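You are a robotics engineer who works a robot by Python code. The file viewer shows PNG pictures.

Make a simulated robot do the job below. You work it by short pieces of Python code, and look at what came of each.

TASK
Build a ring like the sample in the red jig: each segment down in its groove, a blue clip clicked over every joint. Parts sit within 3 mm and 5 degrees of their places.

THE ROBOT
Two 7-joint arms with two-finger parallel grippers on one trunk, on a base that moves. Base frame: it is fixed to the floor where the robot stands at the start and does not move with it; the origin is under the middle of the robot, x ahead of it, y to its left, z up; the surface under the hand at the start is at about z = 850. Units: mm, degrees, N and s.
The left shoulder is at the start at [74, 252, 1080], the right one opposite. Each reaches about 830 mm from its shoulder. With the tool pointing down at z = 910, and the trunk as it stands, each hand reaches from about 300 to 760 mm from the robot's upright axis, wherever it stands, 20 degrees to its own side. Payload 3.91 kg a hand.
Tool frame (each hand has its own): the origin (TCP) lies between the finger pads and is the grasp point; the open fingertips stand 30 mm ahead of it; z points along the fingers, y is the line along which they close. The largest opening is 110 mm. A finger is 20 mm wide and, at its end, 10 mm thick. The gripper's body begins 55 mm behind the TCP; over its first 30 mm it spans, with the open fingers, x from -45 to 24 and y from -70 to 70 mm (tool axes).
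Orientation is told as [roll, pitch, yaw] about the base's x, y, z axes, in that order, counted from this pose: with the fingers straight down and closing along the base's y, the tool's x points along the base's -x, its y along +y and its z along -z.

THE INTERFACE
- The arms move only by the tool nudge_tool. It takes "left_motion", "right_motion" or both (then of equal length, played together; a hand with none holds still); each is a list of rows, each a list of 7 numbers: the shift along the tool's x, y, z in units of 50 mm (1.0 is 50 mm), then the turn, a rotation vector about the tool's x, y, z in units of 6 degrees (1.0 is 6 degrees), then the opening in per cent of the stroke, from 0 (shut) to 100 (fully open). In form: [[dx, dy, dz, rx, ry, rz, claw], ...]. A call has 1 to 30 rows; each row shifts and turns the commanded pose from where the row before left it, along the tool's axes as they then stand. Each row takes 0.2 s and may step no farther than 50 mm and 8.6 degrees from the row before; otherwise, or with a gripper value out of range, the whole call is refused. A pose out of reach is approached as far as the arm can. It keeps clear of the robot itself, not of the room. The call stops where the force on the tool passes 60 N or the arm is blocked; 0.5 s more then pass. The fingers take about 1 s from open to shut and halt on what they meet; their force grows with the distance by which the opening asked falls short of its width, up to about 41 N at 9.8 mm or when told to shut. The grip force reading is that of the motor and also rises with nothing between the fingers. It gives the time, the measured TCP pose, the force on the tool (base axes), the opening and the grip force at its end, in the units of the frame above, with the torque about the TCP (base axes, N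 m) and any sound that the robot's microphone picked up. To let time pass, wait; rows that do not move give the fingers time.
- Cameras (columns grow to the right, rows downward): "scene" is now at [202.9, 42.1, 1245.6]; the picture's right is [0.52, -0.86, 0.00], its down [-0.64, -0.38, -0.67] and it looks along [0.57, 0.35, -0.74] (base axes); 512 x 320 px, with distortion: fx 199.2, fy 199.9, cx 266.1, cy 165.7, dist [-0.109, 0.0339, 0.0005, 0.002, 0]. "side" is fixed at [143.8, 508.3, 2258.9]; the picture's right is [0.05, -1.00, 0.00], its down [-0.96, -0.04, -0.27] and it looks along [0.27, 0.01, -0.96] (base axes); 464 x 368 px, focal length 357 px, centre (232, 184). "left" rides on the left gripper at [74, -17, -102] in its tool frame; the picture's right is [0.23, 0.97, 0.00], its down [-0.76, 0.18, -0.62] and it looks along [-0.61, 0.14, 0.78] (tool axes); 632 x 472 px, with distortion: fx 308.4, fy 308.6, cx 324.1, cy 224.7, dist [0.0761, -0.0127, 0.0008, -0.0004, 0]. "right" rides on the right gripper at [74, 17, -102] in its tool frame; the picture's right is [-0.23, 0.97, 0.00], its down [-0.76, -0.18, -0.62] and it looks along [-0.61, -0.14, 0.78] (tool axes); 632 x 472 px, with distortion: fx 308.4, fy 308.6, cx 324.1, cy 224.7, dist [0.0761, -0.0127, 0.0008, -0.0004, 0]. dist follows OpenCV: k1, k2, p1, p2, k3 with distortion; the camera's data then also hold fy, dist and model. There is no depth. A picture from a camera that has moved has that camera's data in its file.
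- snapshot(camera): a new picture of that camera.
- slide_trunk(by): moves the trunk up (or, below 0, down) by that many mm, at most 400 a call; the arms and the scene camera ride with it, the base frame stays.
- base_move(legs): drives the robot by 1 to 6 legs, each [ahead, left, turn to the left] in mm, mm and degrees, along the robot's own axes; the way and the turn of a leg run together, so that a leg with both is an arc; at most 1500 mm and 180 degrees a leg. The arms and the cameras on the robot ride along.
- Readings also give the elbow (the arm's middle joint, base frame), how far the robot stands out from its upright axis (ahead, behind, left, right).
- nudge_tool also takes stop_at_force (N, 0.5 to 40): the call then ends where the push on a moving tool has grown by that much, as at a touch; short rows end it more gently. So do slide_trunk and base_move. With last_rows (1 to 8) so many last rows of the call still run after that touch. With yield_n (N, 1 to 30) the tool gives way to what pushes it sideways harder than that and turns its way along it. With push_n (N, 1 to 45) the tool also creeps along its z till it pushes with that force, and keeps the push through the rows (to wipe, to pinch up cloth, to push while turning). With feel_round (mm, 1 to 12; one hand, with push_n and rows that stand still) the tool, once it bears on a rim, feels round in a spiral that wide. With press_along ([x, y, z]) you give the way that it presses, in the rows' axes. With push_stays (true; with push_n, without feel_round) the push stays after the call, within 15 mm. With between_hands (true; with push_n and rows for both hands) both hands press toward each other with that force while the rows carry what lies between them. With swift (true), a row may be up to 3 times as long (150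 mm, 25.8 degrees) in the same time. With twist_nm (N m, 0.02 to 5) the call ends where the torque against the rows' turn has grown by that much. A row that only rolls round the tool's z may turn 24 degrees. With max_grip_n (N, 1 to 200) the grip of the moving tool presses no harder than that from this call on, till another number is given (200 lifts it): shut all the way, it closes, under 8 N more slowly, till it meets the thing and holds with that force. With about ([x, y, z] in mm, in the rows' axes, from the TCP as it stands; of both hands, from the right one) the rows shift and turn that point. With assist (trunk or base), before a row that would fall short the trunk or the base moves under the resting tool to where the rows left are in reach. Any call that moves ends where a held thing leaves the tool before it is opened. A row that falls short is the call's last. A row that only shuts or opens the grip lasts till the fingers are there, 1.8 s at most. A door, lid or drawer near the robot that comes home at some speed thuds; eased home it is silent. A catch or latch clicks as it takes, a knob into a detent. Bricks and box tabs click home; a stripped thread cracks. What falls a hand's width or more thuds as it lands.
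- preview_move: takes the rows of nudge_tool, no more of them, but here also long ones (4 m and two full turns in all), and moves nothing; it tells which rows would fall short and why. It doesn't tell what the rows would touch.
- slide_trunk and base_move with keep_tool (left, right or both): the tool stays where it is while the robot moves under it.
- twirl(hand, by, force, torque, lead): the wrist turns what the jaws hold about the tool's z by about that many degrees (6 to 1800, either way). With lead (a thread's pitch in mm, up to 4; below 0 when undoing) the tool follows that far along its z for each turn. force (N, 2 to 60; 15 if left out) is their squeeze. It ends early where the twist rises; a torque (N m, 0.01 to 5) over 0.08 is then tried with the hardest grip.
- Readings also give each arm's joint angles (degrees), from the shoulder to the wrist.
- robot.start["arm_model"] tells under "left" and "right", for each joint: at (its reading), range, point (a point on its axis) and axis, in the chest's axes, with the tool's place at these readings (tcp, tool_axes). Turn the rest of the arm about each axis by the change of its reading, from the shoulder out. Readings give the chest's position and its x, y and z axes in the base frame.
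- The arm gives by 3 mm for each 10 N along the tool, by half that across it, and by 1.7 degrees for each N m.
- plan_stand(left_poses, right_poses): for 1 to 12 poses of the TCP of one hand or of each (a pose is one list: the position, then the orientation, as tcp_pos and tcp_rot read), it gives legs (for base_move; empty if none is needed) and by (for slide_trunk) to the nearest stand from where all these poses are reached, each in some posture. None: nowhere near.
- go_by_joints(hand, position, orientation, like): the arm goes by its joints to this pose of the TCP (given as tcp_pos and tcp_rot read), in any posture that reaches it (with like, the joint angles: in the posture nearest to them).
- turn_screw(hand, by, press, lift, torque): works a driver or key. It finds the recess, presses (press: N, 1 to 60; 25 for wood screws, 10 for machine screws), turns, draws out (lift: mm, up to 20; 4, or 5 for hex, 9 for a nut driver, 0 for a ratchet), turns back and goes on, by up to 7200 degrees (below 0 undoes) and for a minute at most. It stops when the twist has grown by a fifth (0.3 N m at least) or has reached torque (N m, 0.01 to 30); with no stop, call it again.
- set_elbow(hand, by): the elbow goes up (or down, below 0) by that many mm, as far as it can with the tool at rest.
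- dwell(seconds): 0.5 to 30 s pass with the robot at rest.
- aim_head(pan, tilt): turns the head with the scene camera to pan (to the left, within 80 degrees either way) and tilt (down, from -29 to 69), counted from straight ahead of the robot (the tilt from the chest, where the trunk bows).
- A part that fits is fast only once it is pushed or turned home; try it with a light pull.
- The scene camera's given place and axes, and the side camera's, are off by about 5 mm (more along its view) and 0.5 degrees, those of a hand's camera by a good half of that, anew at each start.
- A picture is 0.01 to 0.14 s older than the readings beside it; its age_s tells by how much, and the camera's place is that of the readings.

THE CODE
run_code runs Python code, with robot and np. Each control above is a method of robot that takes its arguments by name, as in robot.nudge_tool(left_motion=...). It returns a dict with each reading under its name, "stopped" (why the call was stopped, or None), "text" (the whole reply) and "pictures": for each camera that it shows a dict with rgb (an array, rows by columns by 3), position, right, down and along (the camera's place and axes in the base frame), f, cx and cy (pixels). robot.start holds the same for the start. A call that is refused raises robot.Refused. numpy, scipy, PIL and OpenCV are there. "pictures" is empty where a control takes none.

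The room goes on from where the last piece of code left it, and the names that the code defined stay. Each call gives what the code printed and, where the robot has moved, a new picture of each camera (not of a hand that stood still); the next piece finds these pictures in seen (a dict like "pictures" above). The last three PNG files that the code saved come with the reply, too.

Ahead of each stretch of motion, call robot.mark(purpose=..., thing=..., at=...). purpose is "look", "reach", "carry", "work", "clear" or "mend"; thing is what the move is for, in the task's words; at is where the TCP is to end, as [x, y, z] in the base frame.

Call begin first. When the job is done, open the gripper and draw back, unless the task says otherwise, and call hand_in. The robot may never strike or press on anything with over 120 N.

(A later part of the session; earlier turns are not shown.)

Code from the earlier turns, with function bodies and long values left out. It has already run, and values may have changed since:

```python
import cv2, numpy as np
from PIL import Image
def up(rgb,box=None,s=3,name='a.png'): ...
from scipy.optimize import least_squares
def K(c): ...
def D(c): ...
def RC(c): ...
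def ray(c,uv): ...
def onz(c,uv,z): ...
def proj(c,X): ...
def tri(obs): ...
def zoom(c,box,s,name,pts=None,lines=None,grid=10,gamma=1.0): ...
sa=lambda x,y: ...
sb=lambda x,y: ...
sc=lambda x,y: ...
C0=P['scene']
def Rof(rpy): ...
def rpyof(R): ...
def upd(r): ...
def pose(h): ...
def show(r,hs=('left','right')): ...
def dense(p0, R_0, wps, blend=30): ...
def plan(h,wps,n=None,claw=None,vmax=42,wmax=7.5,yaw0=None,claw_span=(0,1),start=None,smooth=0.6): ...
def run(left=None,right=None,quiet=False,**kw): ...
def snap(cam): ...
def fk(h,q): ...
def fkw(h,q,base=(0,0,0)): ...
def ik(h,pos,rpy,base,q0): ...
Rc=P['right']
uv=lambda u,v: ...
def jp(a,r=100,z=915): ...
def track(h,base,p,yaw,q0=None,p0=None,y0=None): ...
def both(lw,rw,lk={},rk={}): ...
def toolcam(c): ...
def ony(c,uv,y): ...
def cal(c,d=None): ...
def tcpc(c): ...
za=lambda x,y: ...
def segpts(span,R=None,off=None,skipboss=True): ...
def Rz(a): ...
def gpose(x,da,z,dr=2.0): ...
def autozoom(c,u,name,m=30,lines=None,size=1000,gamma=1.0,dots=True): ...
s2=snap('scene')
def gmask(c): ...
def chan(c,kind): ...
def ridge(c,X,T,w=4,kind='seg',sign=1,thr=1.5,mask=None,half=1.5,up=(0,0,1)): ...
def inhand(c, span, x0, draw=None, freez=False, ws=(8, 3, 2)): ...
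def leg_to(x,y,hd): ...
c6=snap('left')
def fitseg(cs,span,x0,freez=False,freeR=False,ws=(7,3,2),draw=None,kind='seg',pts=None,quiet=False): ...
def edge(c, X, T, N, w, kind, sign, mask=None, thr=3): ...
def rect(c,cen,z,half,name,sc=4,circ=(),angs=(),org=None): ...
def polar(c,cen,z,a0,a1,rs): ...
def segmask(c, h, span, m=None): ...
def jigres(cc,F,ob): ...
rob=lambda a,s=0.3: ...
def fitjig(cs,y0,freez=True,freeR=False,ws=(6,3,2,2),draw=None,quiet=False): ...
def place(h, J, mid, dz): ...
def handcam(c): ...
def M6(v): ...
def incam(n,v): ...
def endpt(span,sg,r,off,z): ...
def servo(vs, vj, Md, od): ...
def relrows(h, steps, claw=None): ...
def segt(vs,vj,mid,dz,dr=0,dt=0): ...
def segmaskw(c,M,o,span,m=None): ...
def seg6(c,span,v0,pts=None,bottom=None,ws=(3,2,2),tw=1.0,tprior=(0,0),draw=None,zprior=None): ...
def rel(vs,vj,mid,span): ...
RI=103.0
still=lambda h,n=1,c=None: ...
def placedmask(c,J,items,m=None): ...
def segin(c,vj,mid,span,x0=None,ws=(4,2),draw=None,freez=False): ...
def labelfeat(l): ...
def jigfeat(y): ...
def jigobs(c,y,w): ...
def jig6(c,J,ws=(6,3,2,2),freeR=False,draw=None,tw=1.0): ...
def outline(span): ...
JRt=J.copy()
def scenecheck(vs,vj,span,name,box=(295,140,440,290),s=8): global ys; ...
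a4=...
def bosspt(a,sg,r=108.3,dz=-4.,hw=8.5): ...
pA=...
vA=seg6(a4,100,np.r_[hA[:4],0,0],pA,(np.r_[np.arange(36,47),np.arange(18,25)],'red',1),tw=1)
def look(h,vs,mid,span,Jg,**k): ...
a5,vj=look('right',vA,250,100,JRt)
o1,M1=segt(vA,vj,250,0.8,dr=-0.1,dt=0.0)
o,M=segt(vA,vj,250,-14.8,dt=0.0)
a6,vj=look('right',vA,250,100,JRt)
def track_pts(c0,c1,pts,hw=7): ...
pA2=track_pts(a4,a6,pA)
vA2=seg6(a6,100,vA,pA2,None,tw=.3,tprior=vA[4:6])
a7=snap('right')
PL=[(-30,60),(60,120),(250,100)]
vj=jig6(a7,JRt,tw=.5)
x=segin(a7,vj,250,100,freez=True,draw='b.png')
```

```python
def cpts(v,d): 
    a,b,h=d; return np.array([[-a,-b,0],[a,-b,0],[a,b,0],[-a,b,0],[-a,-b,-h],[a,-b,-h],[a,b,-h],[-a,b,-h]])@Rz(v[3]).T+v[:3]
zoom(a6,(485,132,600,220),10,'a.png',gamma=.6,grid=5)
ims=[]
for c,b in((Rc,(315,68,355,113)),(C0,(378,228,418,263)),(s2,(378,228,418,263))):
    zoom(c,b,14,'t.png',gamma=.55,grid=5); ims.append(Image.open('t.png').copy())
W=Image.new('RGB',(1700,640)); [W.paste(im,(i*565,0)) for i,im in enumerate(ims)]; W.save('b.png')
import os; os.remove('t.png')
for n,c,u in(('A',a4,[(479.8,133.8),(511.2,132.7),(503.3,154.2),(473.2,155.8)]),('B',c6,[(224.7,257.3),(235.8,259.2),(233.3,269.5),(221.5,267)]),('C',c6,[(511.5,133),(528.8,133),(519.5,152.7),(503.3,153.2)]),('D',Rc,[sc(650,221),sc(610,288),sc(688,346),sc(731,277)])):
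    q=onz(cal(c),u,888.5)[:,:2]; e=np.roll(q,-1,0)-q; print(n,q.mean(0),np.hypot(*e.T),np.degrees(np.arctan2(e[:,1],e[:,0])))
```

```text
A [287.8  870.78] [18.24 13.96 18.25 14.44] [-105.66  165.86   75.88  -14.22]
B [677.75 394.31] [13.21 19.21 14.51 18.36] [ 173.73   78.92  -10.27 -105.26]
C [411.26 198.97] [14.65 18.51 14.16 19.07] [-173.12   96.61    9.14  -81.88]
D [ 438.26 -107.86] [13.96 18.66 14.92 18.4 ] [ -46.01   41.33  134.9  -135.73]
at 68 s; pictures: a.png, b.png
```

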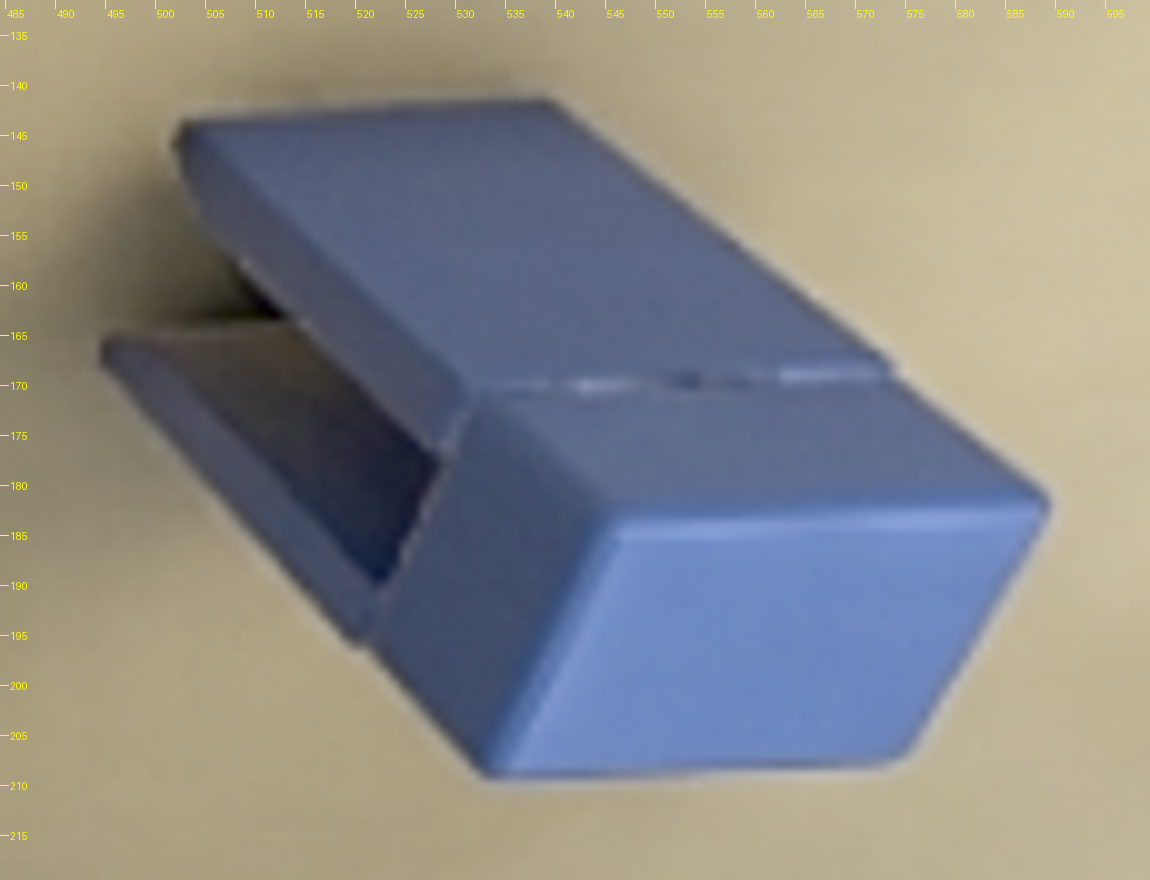

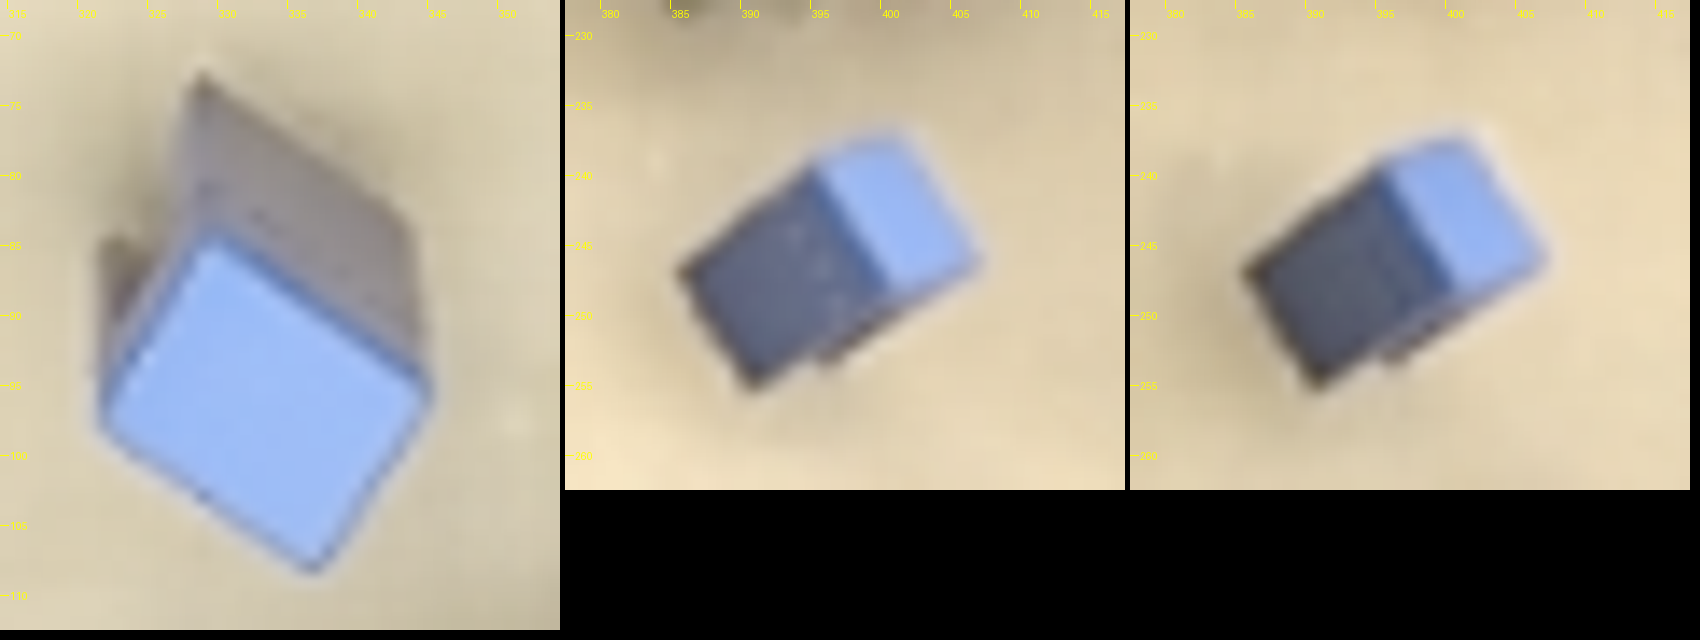

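```python
robot.mark(purpose='reach',thing='80 degree segment and a blue clip',at=[815,478,902])
r=run(right=plan('right',[([322,958,995],[0,0,-175]),([279,892,1005],[0,0,-115])],yaw0=-184,claw=32,wmax=8.2)); a8=snap('right')
r=upd(robot.base_move(legs=[leg_to(115,150,-10)])); show(r)
b1=snap('left'); d1=snap('right')
```

```text
t 70.1 stopped None base [-122.6, 1006.6, 12.2] chest [-68.0, 1020.6, 1089.8]
  right [278.3, 892.9, 1006.7] [0.1, -0.1, -115.2] F [0.1, 1.0, 0.4] T [0.02, 0.02, 0.01] w 34.7 g 0.0 q [146.1, 52.0, -93.8, 131.4, -67.9, 92.1, 27.1] el [258.6, 585.9, 1173.2]
   right joints allow a turn about the tool's z of [150.0, -200.0]
straight [  51.21 -887.47] arc [ 222.5  -866.41]
t 78.2 stopped None base [116.1, 152.7, -9.9] chest [176.9, 141.4, 1090.8]
  left [668.3, 371.9, 1043.2] [0.2, 0.1, -97.3] F [-0.6, 0.0, -0.1] T [0.0, 0.02, 0.04] w 32.1 g 0.0 q [136.4, 54.8, -84.3, 100.2, 102.2, -106.4, -39.8] el [488.2, 602.5, 1141.0]
  right [446.7, -108.8, 1006.7] [0.1, -0.3, -137.9] F [-0.1, -0.6, -0.1] T [-0.01, 0.01, -0.01] w 34.7 g 0.1 q [146.1, 51.9, -93.8, 131.4, -67.9, 92.1, 27.3] el [308.7, -384.8, 1173.7]
at 78 s; pictures: scene, right, left, side
```

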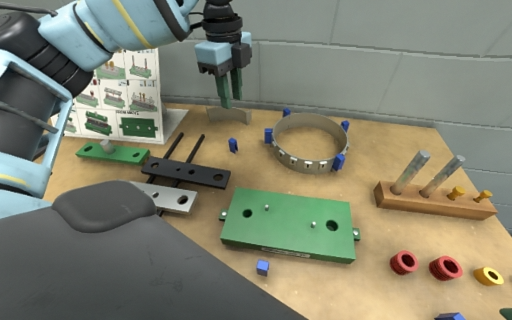

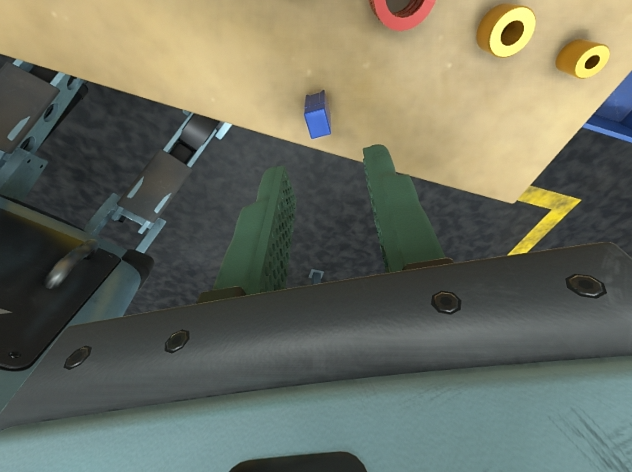

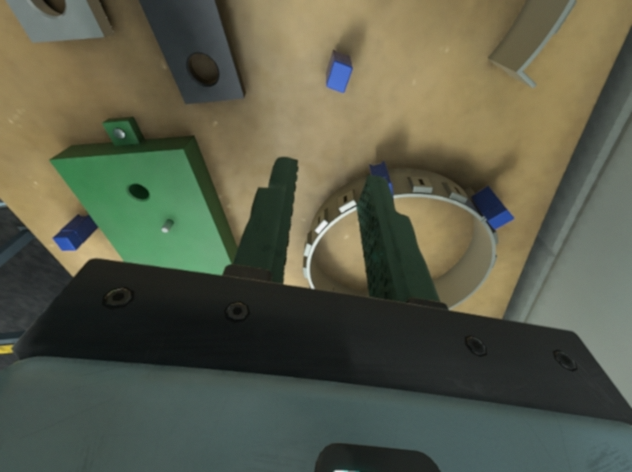

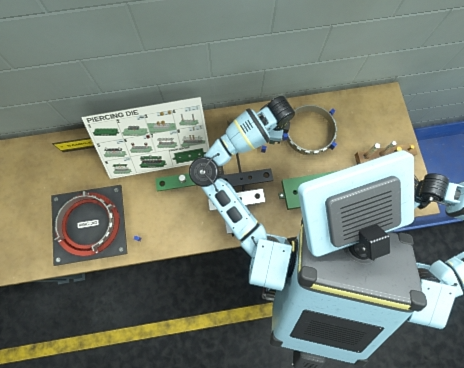

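```python
EDG=[(0,1),(1,2),(2,3),(3,0),(0,4),(1,5),(2,6),(3,7),(4,5),(6,7)]
def clipsamples(cc,d):
    # silhouette edges of the clip's box for a camera given in the clip's frame
    V=cpts(np.zeros(4),d); u=proj(cc,V).astype(np.float32); hull=list(cv2.convexHull(u,returnPoints=False).ravel()); out=[]
    for a,b in EDG:
        if a in hull and b in hull and (hull.index(a)-hull.index(b))%len(hull) in(1,len(hull)-1):
            for t in np.linspace(.15,.85,8): out.append((a,b,t))
    return out
def clipX(sm,d):
    V=cpts(np.zeros(4),d); return np.array([V[a]+(V[b]-V[a])*t for a,b,t in sm]),np.array([(V[b]-V[a])/np.linalg.norm(V[b]-V[a]) for a,b,t in sm])
_ch=chan
def chan(c,kind):
    if kind=='bl':
        a=c['rgb'].astype(float); return a[...,2]-0.5*a[...,0]-0.65*a[...,1]
    return _ch(c,kind)
def clipobs(cc,d,w,mask=None):
    sm=clipsamples(cc,d); X,T=clipX(sm,d); N=X-[0,0,-d[2]/2]; N/=np.linalg.norm(N,axis=1)[:,None]
    return sm,edge(cc,X,T,N,w,'bl',1,mask,6)
def clipres(cc,d,sm,o): return ((proj(cc,clipX(sm,d)[0][o[:,0].astype(int)])-o[:,1:3])*o[:,3:5]).sum(1)
cams=[incam(handcam(c),jig6(c,JRt,tw=.5)) for c in(a4,a5,a6,a7)]
q=Rz(-6.57)@(np.array([287.8,870.8,888.5])-JRt[:3]); v=np.r_[q,-105-6.57,9.2,7.1,40]
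for w in(6,3,2,2):
    ob=[clipobs(cal(incam(c,np.r_[v[:4],0,0])),v[4:],w) for c in cams]
    s=least_squares(lambda v:rob(np.concatenate([clipres(cal(incam(c,np.r_[v[:4],0,0])),v[4:],*o) for c,o in zip(cams,ob)])),v); v=s.x
print(v,[len(o[1]) for o in ob],np.median(abs(s.fun)))
cc=cal(incam(cams[2],np.r_[v[:4],0,0]))
def onx(c,u,x):
    d=ray(c,u); o=c['position']; return o+d*((x-o[0])/d[:,0])[:,None]
print(onx(cc,[(528.7,177.5),(522.7,190),(504,153),(500,168),(501.5,145),(494.3,166)],-v[4]))
CD=v[4:].copy(); clipA_j=v[:4].copy()
print('D',onz(cal(d1),(318,124),888.5),'B',onz(cal(b1),[(519,71),(535,85),(575,2)],896.5))
```

```text
jig6 [  -2.19 -108.89 -106.42 -170.14    0.17    0.02] {'in': 66, 'out': 45, 'mark': 3, 'label': 48} med 0.1 tilt prior [0.09 0.07] world [ 337.21 1074.47  870.17] 6.57
jig6 [   0.94 -106.22  -56.07 -169.26   -0.06   -0.4 ] {'in': 46, 'out': 18, 'mark': 6, 'label': 48} med 0.19 tilt prior [-0.13 -0.05] world [ 336.08 1073.77  872.19] 6.43
jig6 [  -0.11 -105.15  -45.43 -169.13    0.11    0.04] {'in': 45, 'out': 18, 'mark': 6, 'label': 48} med 0.2 tilt prior [0.15 0.55] world [ 335.8  1074.3   871.22] 6.45
jig6 [   0.37 -107.01  -85.   -169.13   -0.2    -0.68] {'in': 73, 'out': 51, 'mark': 6, 'label': 48} med 0.13 tilt prior [-0.2  -0.48] world [ 337.33 1073.65  871.25] 6.42
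[ -72.38 -196.71   18.3  -111.57    9.2     7.1    40.  ] [0, 0, 0, 0] nan
[[ -9.2    3.5  -10.92]
 [ -9.2   -3.81 -11.26]
 [ -9.2    3.68 -37.05]
 [ -9.2   -4.78 -35.75]
 [ -9.2    6.12 -41.91]
 [ -9.2   -6.73 -41.76]]
D [ 435.45 -110.75  888.5 ] B [[801.04 405.76 896.5 ]
 [816.88 397.81 896.5 ]
 [814.98 444.86 896.5 ]]
at 78 s; pictures: none, as the robot has not moved
```

```python
def clipobs(cc,d,w,mask=None):
    sm=clipsamples(cc,d); X,T=clipX(sm,d); N=X-[0,0,-d[2]/2]; N/=np.linalg.norm(N,axis=1)[:,None]
    return sm,edge(cc,X,T,N,w,'bl',-1,mask,5)
for w in(6,3,2,2):
    ob=[clipobs(cal(incam(c,np.r_[v[:4],0,0])),v[4:],w) for c in cams]
    s=least_squares(lambda v:rob(np.concatenate([clipres(cal(incam(c,np.r_[v[:4],0,0])),v[4:],*o) for c,o in zip(cams,ob)])),v); v=s.x
print(v,[len(o[1]) for o in ob],np.median(abs(s.fun))); CD=v[4:].copy(); clipA_j=v[:4].copy()
def fitclip(c,v0,ws=(10,6,3,2,2),freez=False,draw=None):
    v=np.array(v0,float); m=gmask(c)
    for w in ws:
        vi=v.copy(); o=clipobs(cal(incam(c,np.r_[v,0,0])),CD,w,m)
        s=least_squares(lambda v:np.r_[rob(clipres(cal(incam(c,np.r_[v,0,0])),CD,*o)),(v-vi)*[.05,.05,.1 if freez and w<4 else 100,.05]],v); v=s.x
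    print('clip',v,len(o[1]),np.median(abs(s.fun[:-4])).round(2))
    if draw: drawclip(c,cal(incam(c,np.r_[v,0,0])),draw)
    return v
def drawclip(c,cc,name):
    u=proj(cc,cpts(np.zeros(4),CD)); autozoom(c,u,name,lines=[u[list(e)] for e in EDG],size=800,gamma=.7,dots=False)
ZC=870.5+clipA_j[2]
cD=fitclip(d1,[435.5,-110.7,ZC,43],draw='a.png')
q=onz(cal(b1),(339,78),ZC); cB=fitclip(b1,np.r_[q,77],draw='b.png')
xB,_=fitseg([b1],80,[711,456,896.5,11],ws=(12,6,3),draw='c.png'); print(gpose(xB,0,902,2.4),xB[3]-90)
```

```text
[ -72.08 -196.36   19.   -110.99    9.35    7.29   41.79] [40, 40, 40, 40] 0.2423746648425426
clip [ 435.54 -109.72  889.5    41.24] 40 0.29
clip [675.55 389.69 889.5   80.37] 40 0.23
fit [710.64 452.89 896.5   11.37 102.     1.75] n [20] flange [9] med 0.02
[812.99 473.46 902.  ] -78.63135941086242
at 78 s; pictures: a.png, b.png, c.png
```

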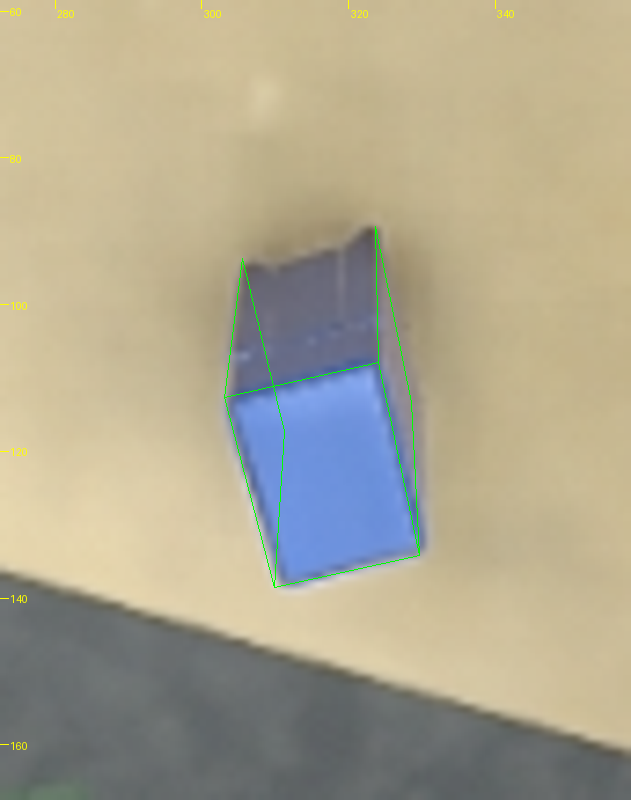

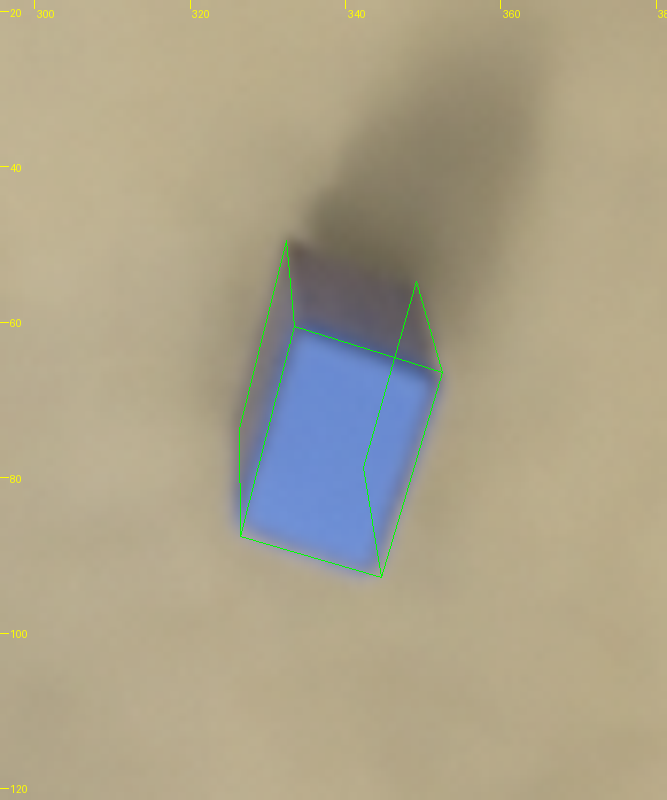

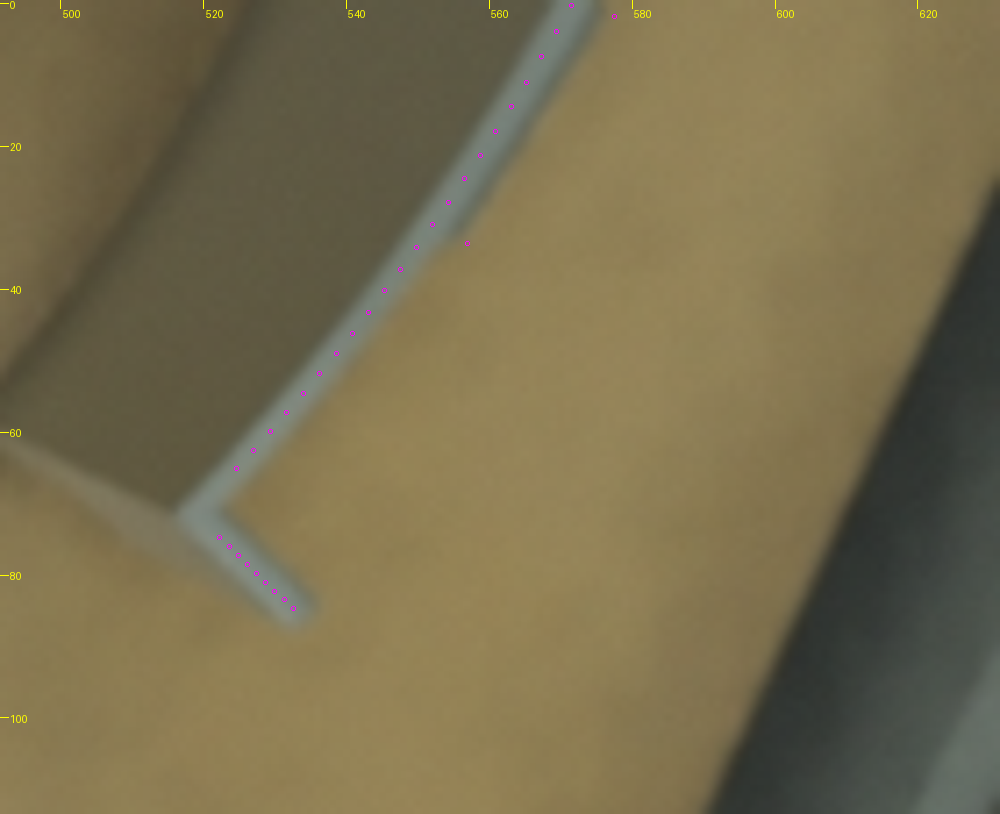

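```python
def clipgrasp(v,flip,dz=10,out=2.0):
    a=np.radians(v[3]); return np.r_[v[:2]+out*np.array([np.cos(a),np.sin(a)]),v[2]+dz],v[3]-(180 if flip else 0)
gD,yD=clipgrasp(cD,True); gB=gpose(xB,0,901.5,2.4); yB=xB[3]-90
L,R_=both([(gB+[-8,-5,85],[0,0,yB]),(gB+[0,0,45],[0,0,yB])],[(gD+[0,0,60],[0,0,yD]),(gD+[0,0,35],[0,0,yD])],dict(claw=28,vmax=35),dict(claw=32))
t=robot.preview_move(left_motion=L,right_motion=R_)['text']; print(len(L),t)
if 'every row' in t:
    r=run(left=L+still('left',1,28),right=R_+still('right',1,32)); b2=snap('left'); d2=snap('right')
    xB,_=fitseg([b2],80,xB,True,ws=(12,6,3),draw='a.png'); print(gpose(xB,0,902,2.4),xB[3]-90,tcpc(b2)[0])
    cD=fitclip(d2,cD,draw='b.png'); print(clipgrasp(cD,True),tcpc(d2)[0])
```

```text
8 every row is in reach
t 80.3 stopped None base [116.0, 152.6, -9.9] chest [176.9, 141.0, 1091.1]
  left [814.0, 472.9, 943.9] [-0.3, -0.2, -79.0] F [-0.1, 0.1, -0.2] T [0.03, -0.02, 0.02] w 32.1 g 0.0 q [126.0, 47.0, -88.9, 59.5, 90.8, -95.9, -56.3] el [519.0, 564.8, 1102.4]
  right [435.3, -108.6, 933.6] [0.1, 0.0, -138.9] F [-0.7, 0.5, 0.6] T [0.02, -0.02, -0.01] w 34.7 g 0.1 q [137.6, 53.5, -98.6, 137.6, -80.2, 86.1, 31.9] el [317.2, -391.2, 1136.8]
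   left joints allow a turn about the tool's z of [110.0, -220.0]
   right joints allow a turn about the tool's z of [140.0, -200.0]
fit [708.7  452.87 900.87  11.37 102.     1.75] n [27] flange [0] med 0.11
[811.05 473.45 902.  ] -78.63253715101722 [812.63 471.74 944.13]
clip [ 436.18 -108.85  889.5    40.41] 40 0.35
(array([ 437.71, -107.56,  899.5 ]), np.float64(-139.58940328086427)) [ 436.56 -109.69  934.03]
at 80 s; pictures: scene, right, left, side, a.png, b.png
```

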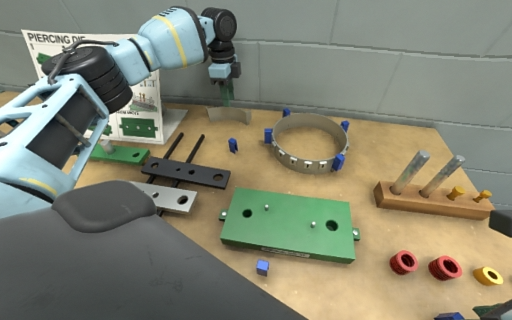

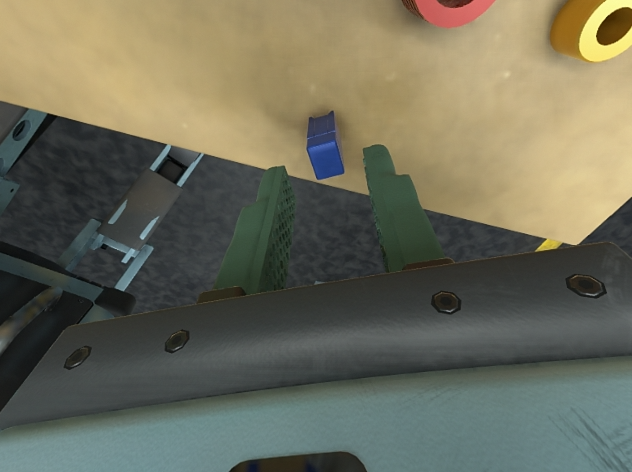

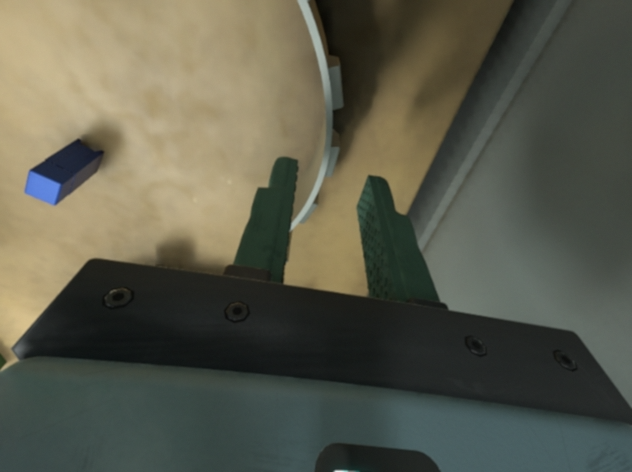

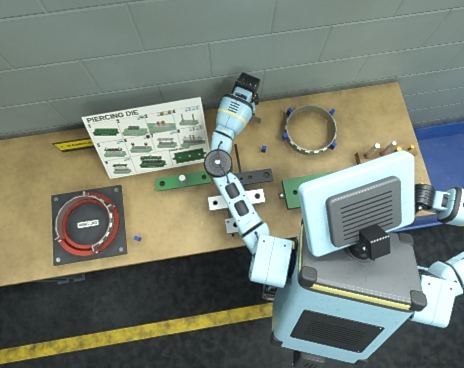

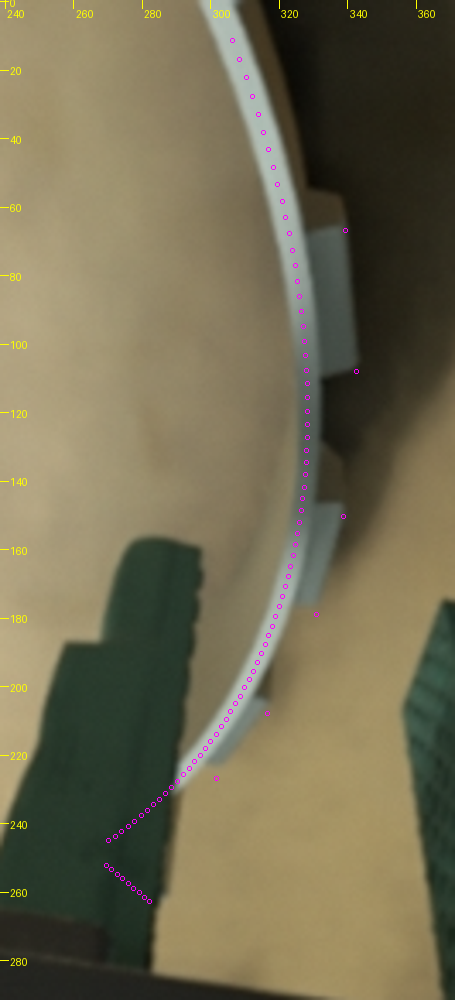

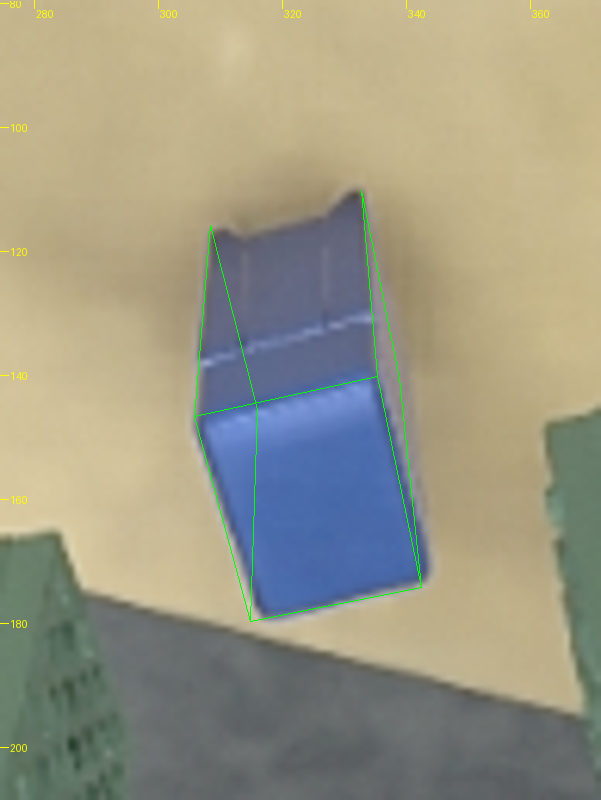

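```python
xB,_=fitseg([b2],80,np.r_[xB[:2],896.5,xB[3]],False,ws=(5,3),pts=(np.array([bosspt(20,1),bosspt(20,-1),bosspt(0,1),bosspt(0,-1),bosspt(-20,1)]),np.array([(339.5,65),(343.3,106.5),(338.7,146.3),(331,175.5),(317,203.5)])))
gB=gpose(xB,0,901.5,2.4); yB=xB[3]-90; cD[3]=42.5; gD,yD=clipgrasp(cD,True)
gB+=pose('left')[0]-tcpc(b2)[0]; gD+=pose('right')[0]-tcpc(d2)[0]; print(gB,gD)
L,R_=both([(gB,[0,0,yB])],[(gD,[0,0,yD])],dict(vmax=20),dict(vmax=20))
r=run(left=L,right=R_); b3=snap('left'); d3=snap('right'); b3['maskf']=False
hB=inhand(b3,80,[0,-104.3,-5,90],draw='a.png')
hc=fitclip(handcam(d3),[2,0,-10,180],draw='b.png')
```

```text
fit [709.65 451.42 896.5   12.11 102.     1.75] n [28] flange [0] med 0.11
[813.09 474.49 901.27] [ 436.4  -106.41  899.07]
t 81.6 stopped None base [116.0, 152.6, -9.9] chest [176.9, 141.0, 1090.5]
  left [811.8, 475.0, 903.0] [0.0, 0.4, -77.7] F [0.0, 0.1, -0.7] T [0.01, 0.0, -0.01] w 32.1 g 0.0 q [122.0, 47.9, -89.0, 61.2, 89.4, -92.0, -54.5] el [520.0, 566.4, 1082.9]
  right [438.6, -106.1, 898.6] [-0.1, 0.1, -137.7] F [0.4, 0.7, 0.2] T [0.01, -0.04, 0.0] w 34.7 g 0.1 q [134.3, 52.7, -102.6, 137.6, -86.2, 82.6, 31.3] el [323.5, -390.3, 1124.0]
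   left joints allow a turn about the tool's z of [110.0, -220.0]
   right joints allow a turn about the tool's z of [140.0, -200.0]
fit [  -0.93 -104.28   -5.     89.99  102.      1.75] n [28] flange [0] med 0.13
clip [  3.35  -1.26 -10.   177.39] 40 0.43
at 82 s; pictures: scene, right, left, side, a.png, b.png
```

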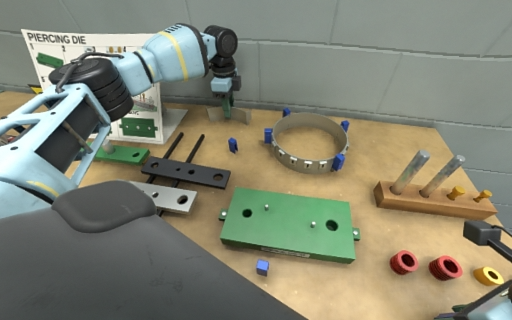

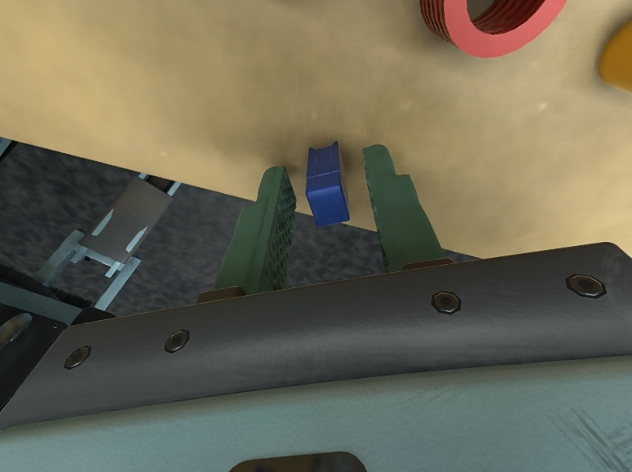

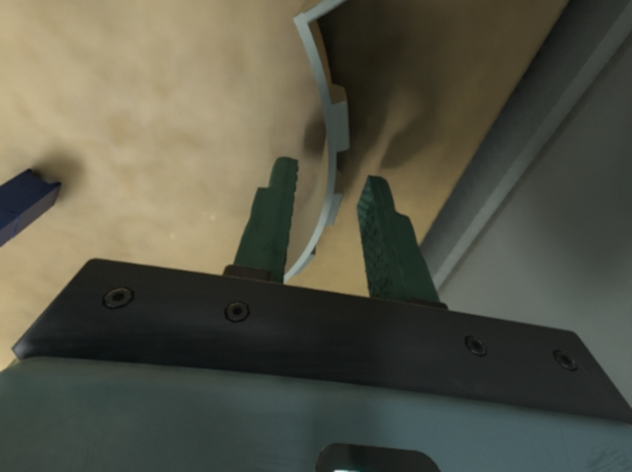

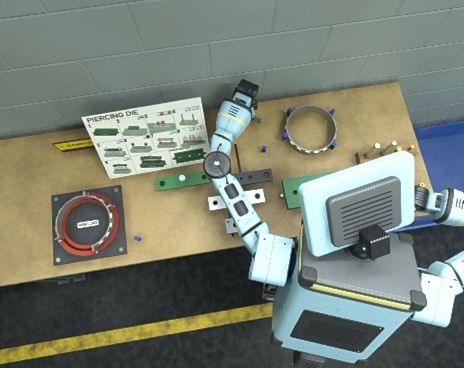

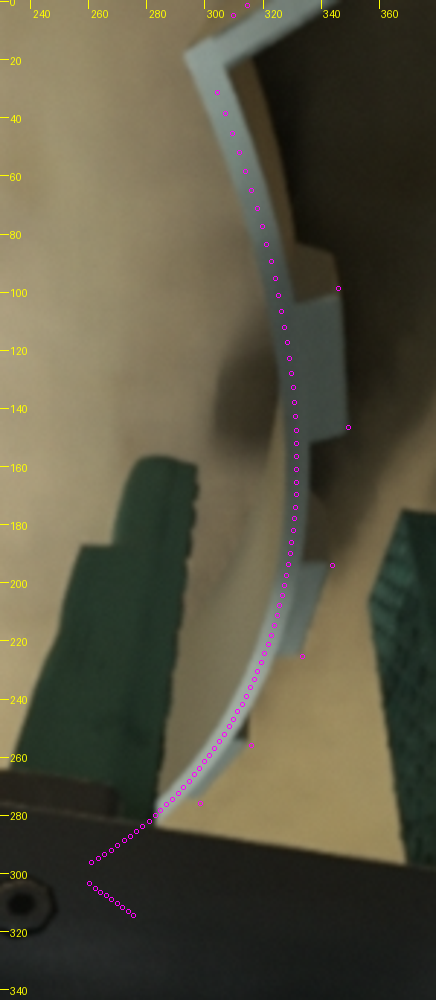

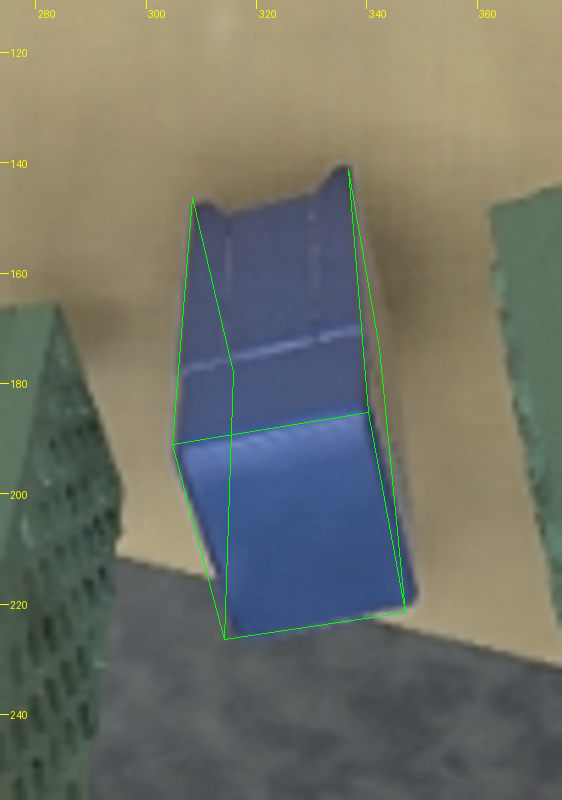

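```python
r=run(left=[[0,0,0,0,0,0,20],[0,0,0,0,0,0,0]],right=[[0,-1/50,0,0,0,0,22],[0,0,0,0,0,0,0]]); b4=snap('left'); d4=snap('right')
if 5<r['left_width']<12 and 10<r['right_width']<16:
    robot.mark(purpose='carry',thing='80 degree segment and a blue clip',at=[235,1100,914])
    pl,pr=pose('left')[0],pose('right')[0]
    L,R_=both([(pl+[-4,-2,90],[0,0,-76]),([690,350,1030],[0,0,-25]),([507,125,1030],[0,0,54.6])],[(pr+[0,0,70],[0,0,-136]),([427,-206,1005],[0,0,-75])],dict(wmax=8.3))
    t=robot.preview_move(left_motion=L,right_motion=R_)['text']; print(len(L),t)
    if 'every row' in t:
        r=run(left=L,right=R_); b5=snap('left'); d5=snap('right')
        zoom(b5,(270,0,380,160),8,'a.png',gamma=.8); zoom(d5,(290,130,370,240),10,'b.png',gamma=.7,grid=5)
```

```text
t 82.5 stopped None base [116.0, 152.6, -9.9] chest [176.9, 141.0, 1090.5]
  left [811.7, 474.9, 902.8] [0.0, 0.4, -77.7] F [-0.1, -0.5, -1.0] T [-0.01, -0.02, -0.04] w 8.6 g 41.0 q [122.0, 47.9, -89.0, 61.2, 89.4, -92.0, -54.4] el [520.0, 566.4, 1082.9]
  right [437.4, -105.1, 897.3] [-0.1, 0.1, -137.7] F [-0.7, 0.0, 0.6] T [-0.03, 0.02, -0.02] w 14.1 g 40.9 q [134.3, 52.6, -102.6, 137.7, -86.2, 82.6, 31.6] el [325.7, -392.5, 1125.5]
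   left joints allow a turn about the tool's z of [110.0, -220.0]
   right joints allow a turn about the tool's z of [140.0, -200.0]
20 every row is in reach
t 87.0 stopped None base [116.0, 152.6, -9.9] chest [177.2, 141.5, 1089.7]
  left [506.3, 123.7, 1031.8] [0.0, -0.3, 54.5] F [0.4, 0.5, -2.7] T [0.02, 0.03, -0.04] w 8.5 g 41.6 q [145.3, 21.5, -89.6, 113.4, 114.2, -89.8, 156.4] el [541.1, 428.5, 1210.3]
  right [426.4, -208.5, 1008.0] [0.0, 0.1, -74.6] F [0.0, -1.0, -0.8] T [-0.04, -0.01, -0.01] w 14.1 g 41.4 q [143.5, 70.3, -90.0, 131.8, -70.1, 100.5, -52.0] el [224.9, -429.6, 1134.5]
   left joints allow a turn about the tool's z of [330.0, -30.0]
   right joints allow a turn about the tool's z of [220.0, -120.0]
at 87 s; pictures: scene, right, left, side, a.png, b.png
```

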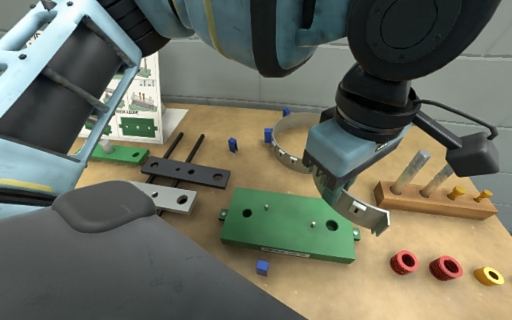

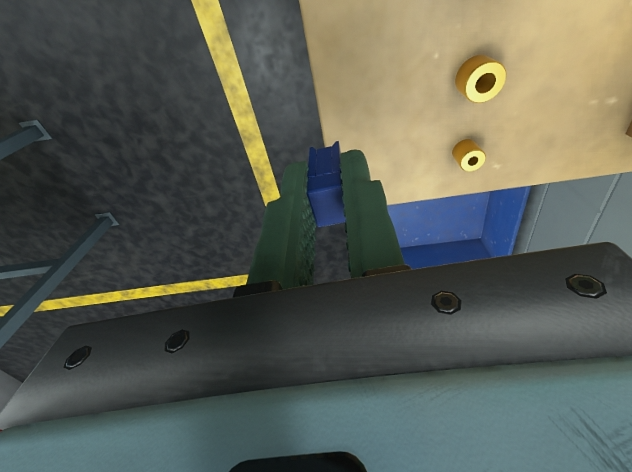

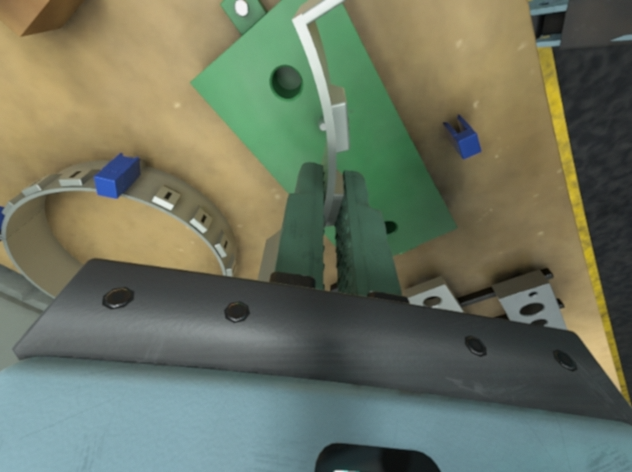

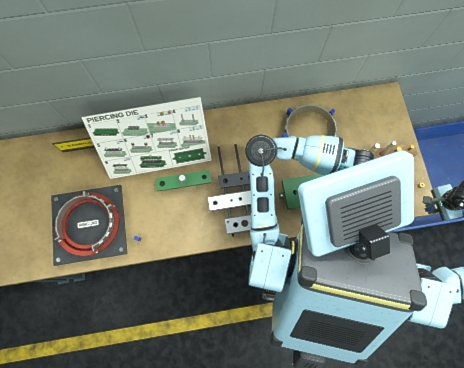

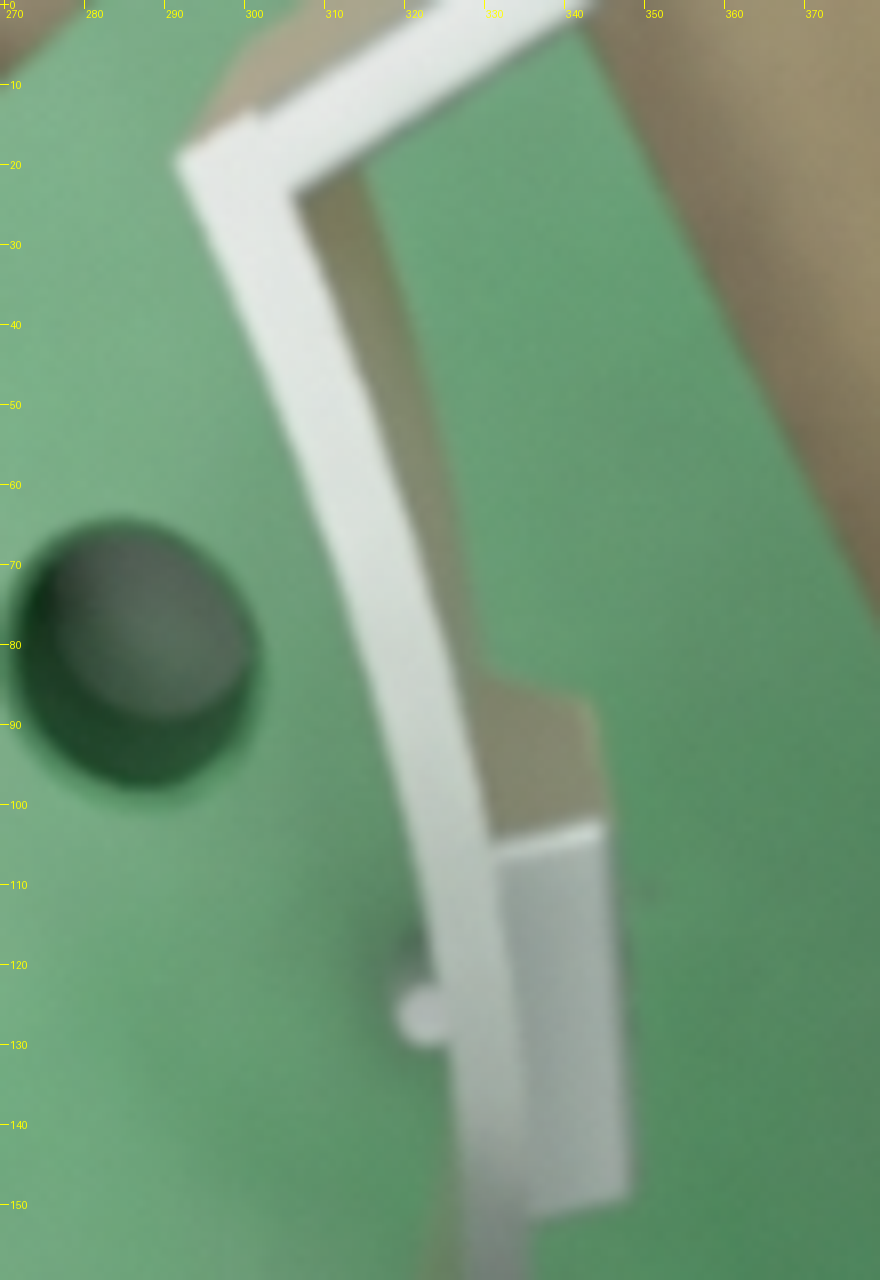

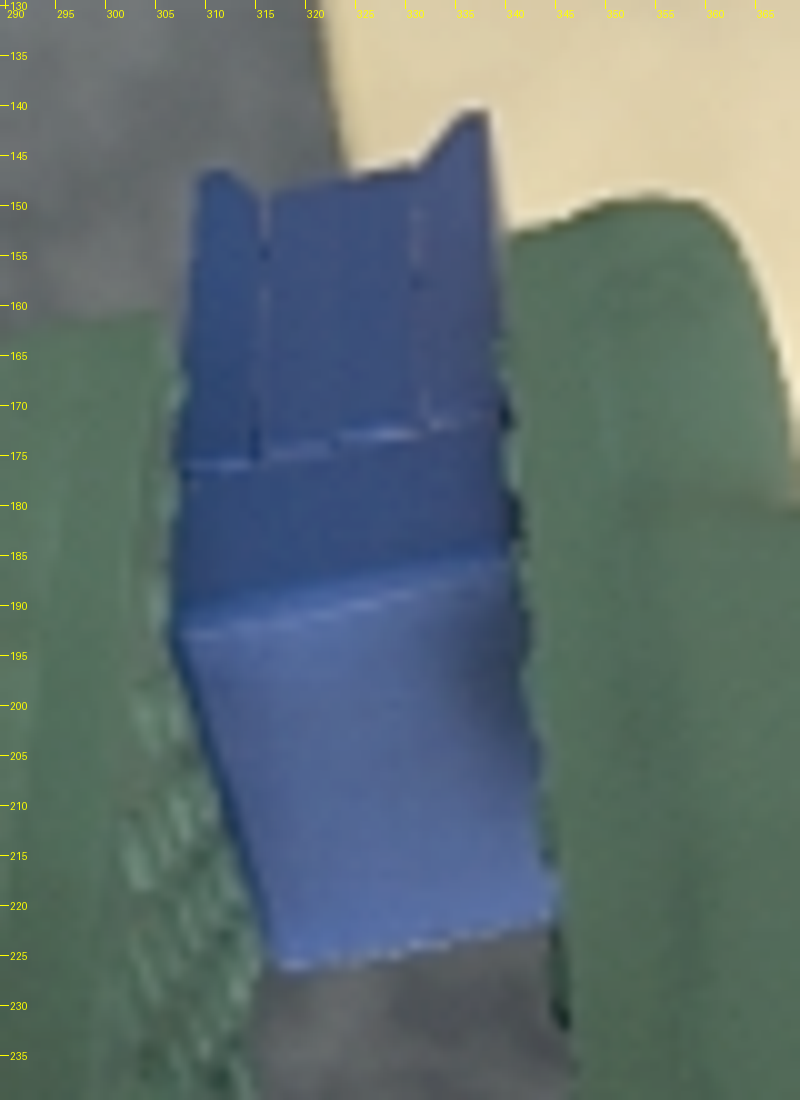

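```python
b=uv(80,985)
r=upd(robot.base_move(legs=[leg_to(b[0],b[1],12.1)])); show(r)
b6=snap('left'); d6=snap('right'); b6['maskf']=False; b5['maskf']=False
pB=[(endpt(80,1,100.45,.1,0),(290.8,19)),(endpt(80,1,103.5,3.05,0),(306,23.8)),(bosspt(20,1,RI),(330.8,105)),(bosspt(20,1),(345.5,101.3)),(bosspt(20,-1),(348.8,149.2))]
hB=inhand(b5,80,hB,freez=False)
vB=seg6(b5,80,np.r_[hB[:4],0,0],pB,(np.arange(27,36),'red',-1),tw=1,tprior=(0,-.1),zprior=-6)
vB2=seg6(b6,80,vB,track_pts(b5,b6,pB),None,tw=20,tprior=vB[4:6])
b6['maskf']=True; b6['mask']=segmask(b6,vB,80)
s7=snap('scene'); s7['mask']=None
```

```text
straight [-382.85  772.97] arc [-229.73  836.95]
t 94.8 stopped None base [-103.6, 971.3, 10.6] chest [-49.6, 980.5, 1089.1]
  left [265.4, 1080.0, 1030.9] [0.0, -0.2, 74.8] F [0.1, -0.4, -1.9] T [0.0, 0.03, 0.02] w 8.5 g 40.9 q [145.3, 21.6, -89.6, 113.4, 114.2, -89.9, 156.2] el [187.5, 1381.7, 1212.3]
  right [307.0, 743.7, 1008.9] [-0.1, 0.0, -54.4] F [0.5, 0.2, -0.8] T [-0.01, 0.01, 0.02] w 14.1 g 41.4 q [143.5, 70.2, -89.9, 131.7, -70.0, 100.5, -51.9] el [195.0, 462.5, 1133.1]
fit [   0.27 -103.87   -5.     89.64  102.      1.75] n [18] flange [1] med 0.09
seg6 [   1.22 -103.56   -6.31   90.04   -0.56   -0.45] [19, 9] med 0.08 cost 1.07 [ 0.12 -0.6  -0.53  0.16 -0.35 -0.09  0.2   1.62  0.2  -0.13]
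[-0.5 -0.5] 0.98; [0. 0.] 1.0; [-0.25 -0.25] 0.98; [0. 0.] 0.95; [-0.5 -0.5] 0.85; 
seg6 [   1.53 -103.4    -6.58   90.21   -0.56   -0.45] [24] med 0.11 cost 1.98 [ 0.52  0.11 -0.65  0.3  -0.06  0.01  0.2   1.43]
at 95 s; pictures: scene, right, left, side
```

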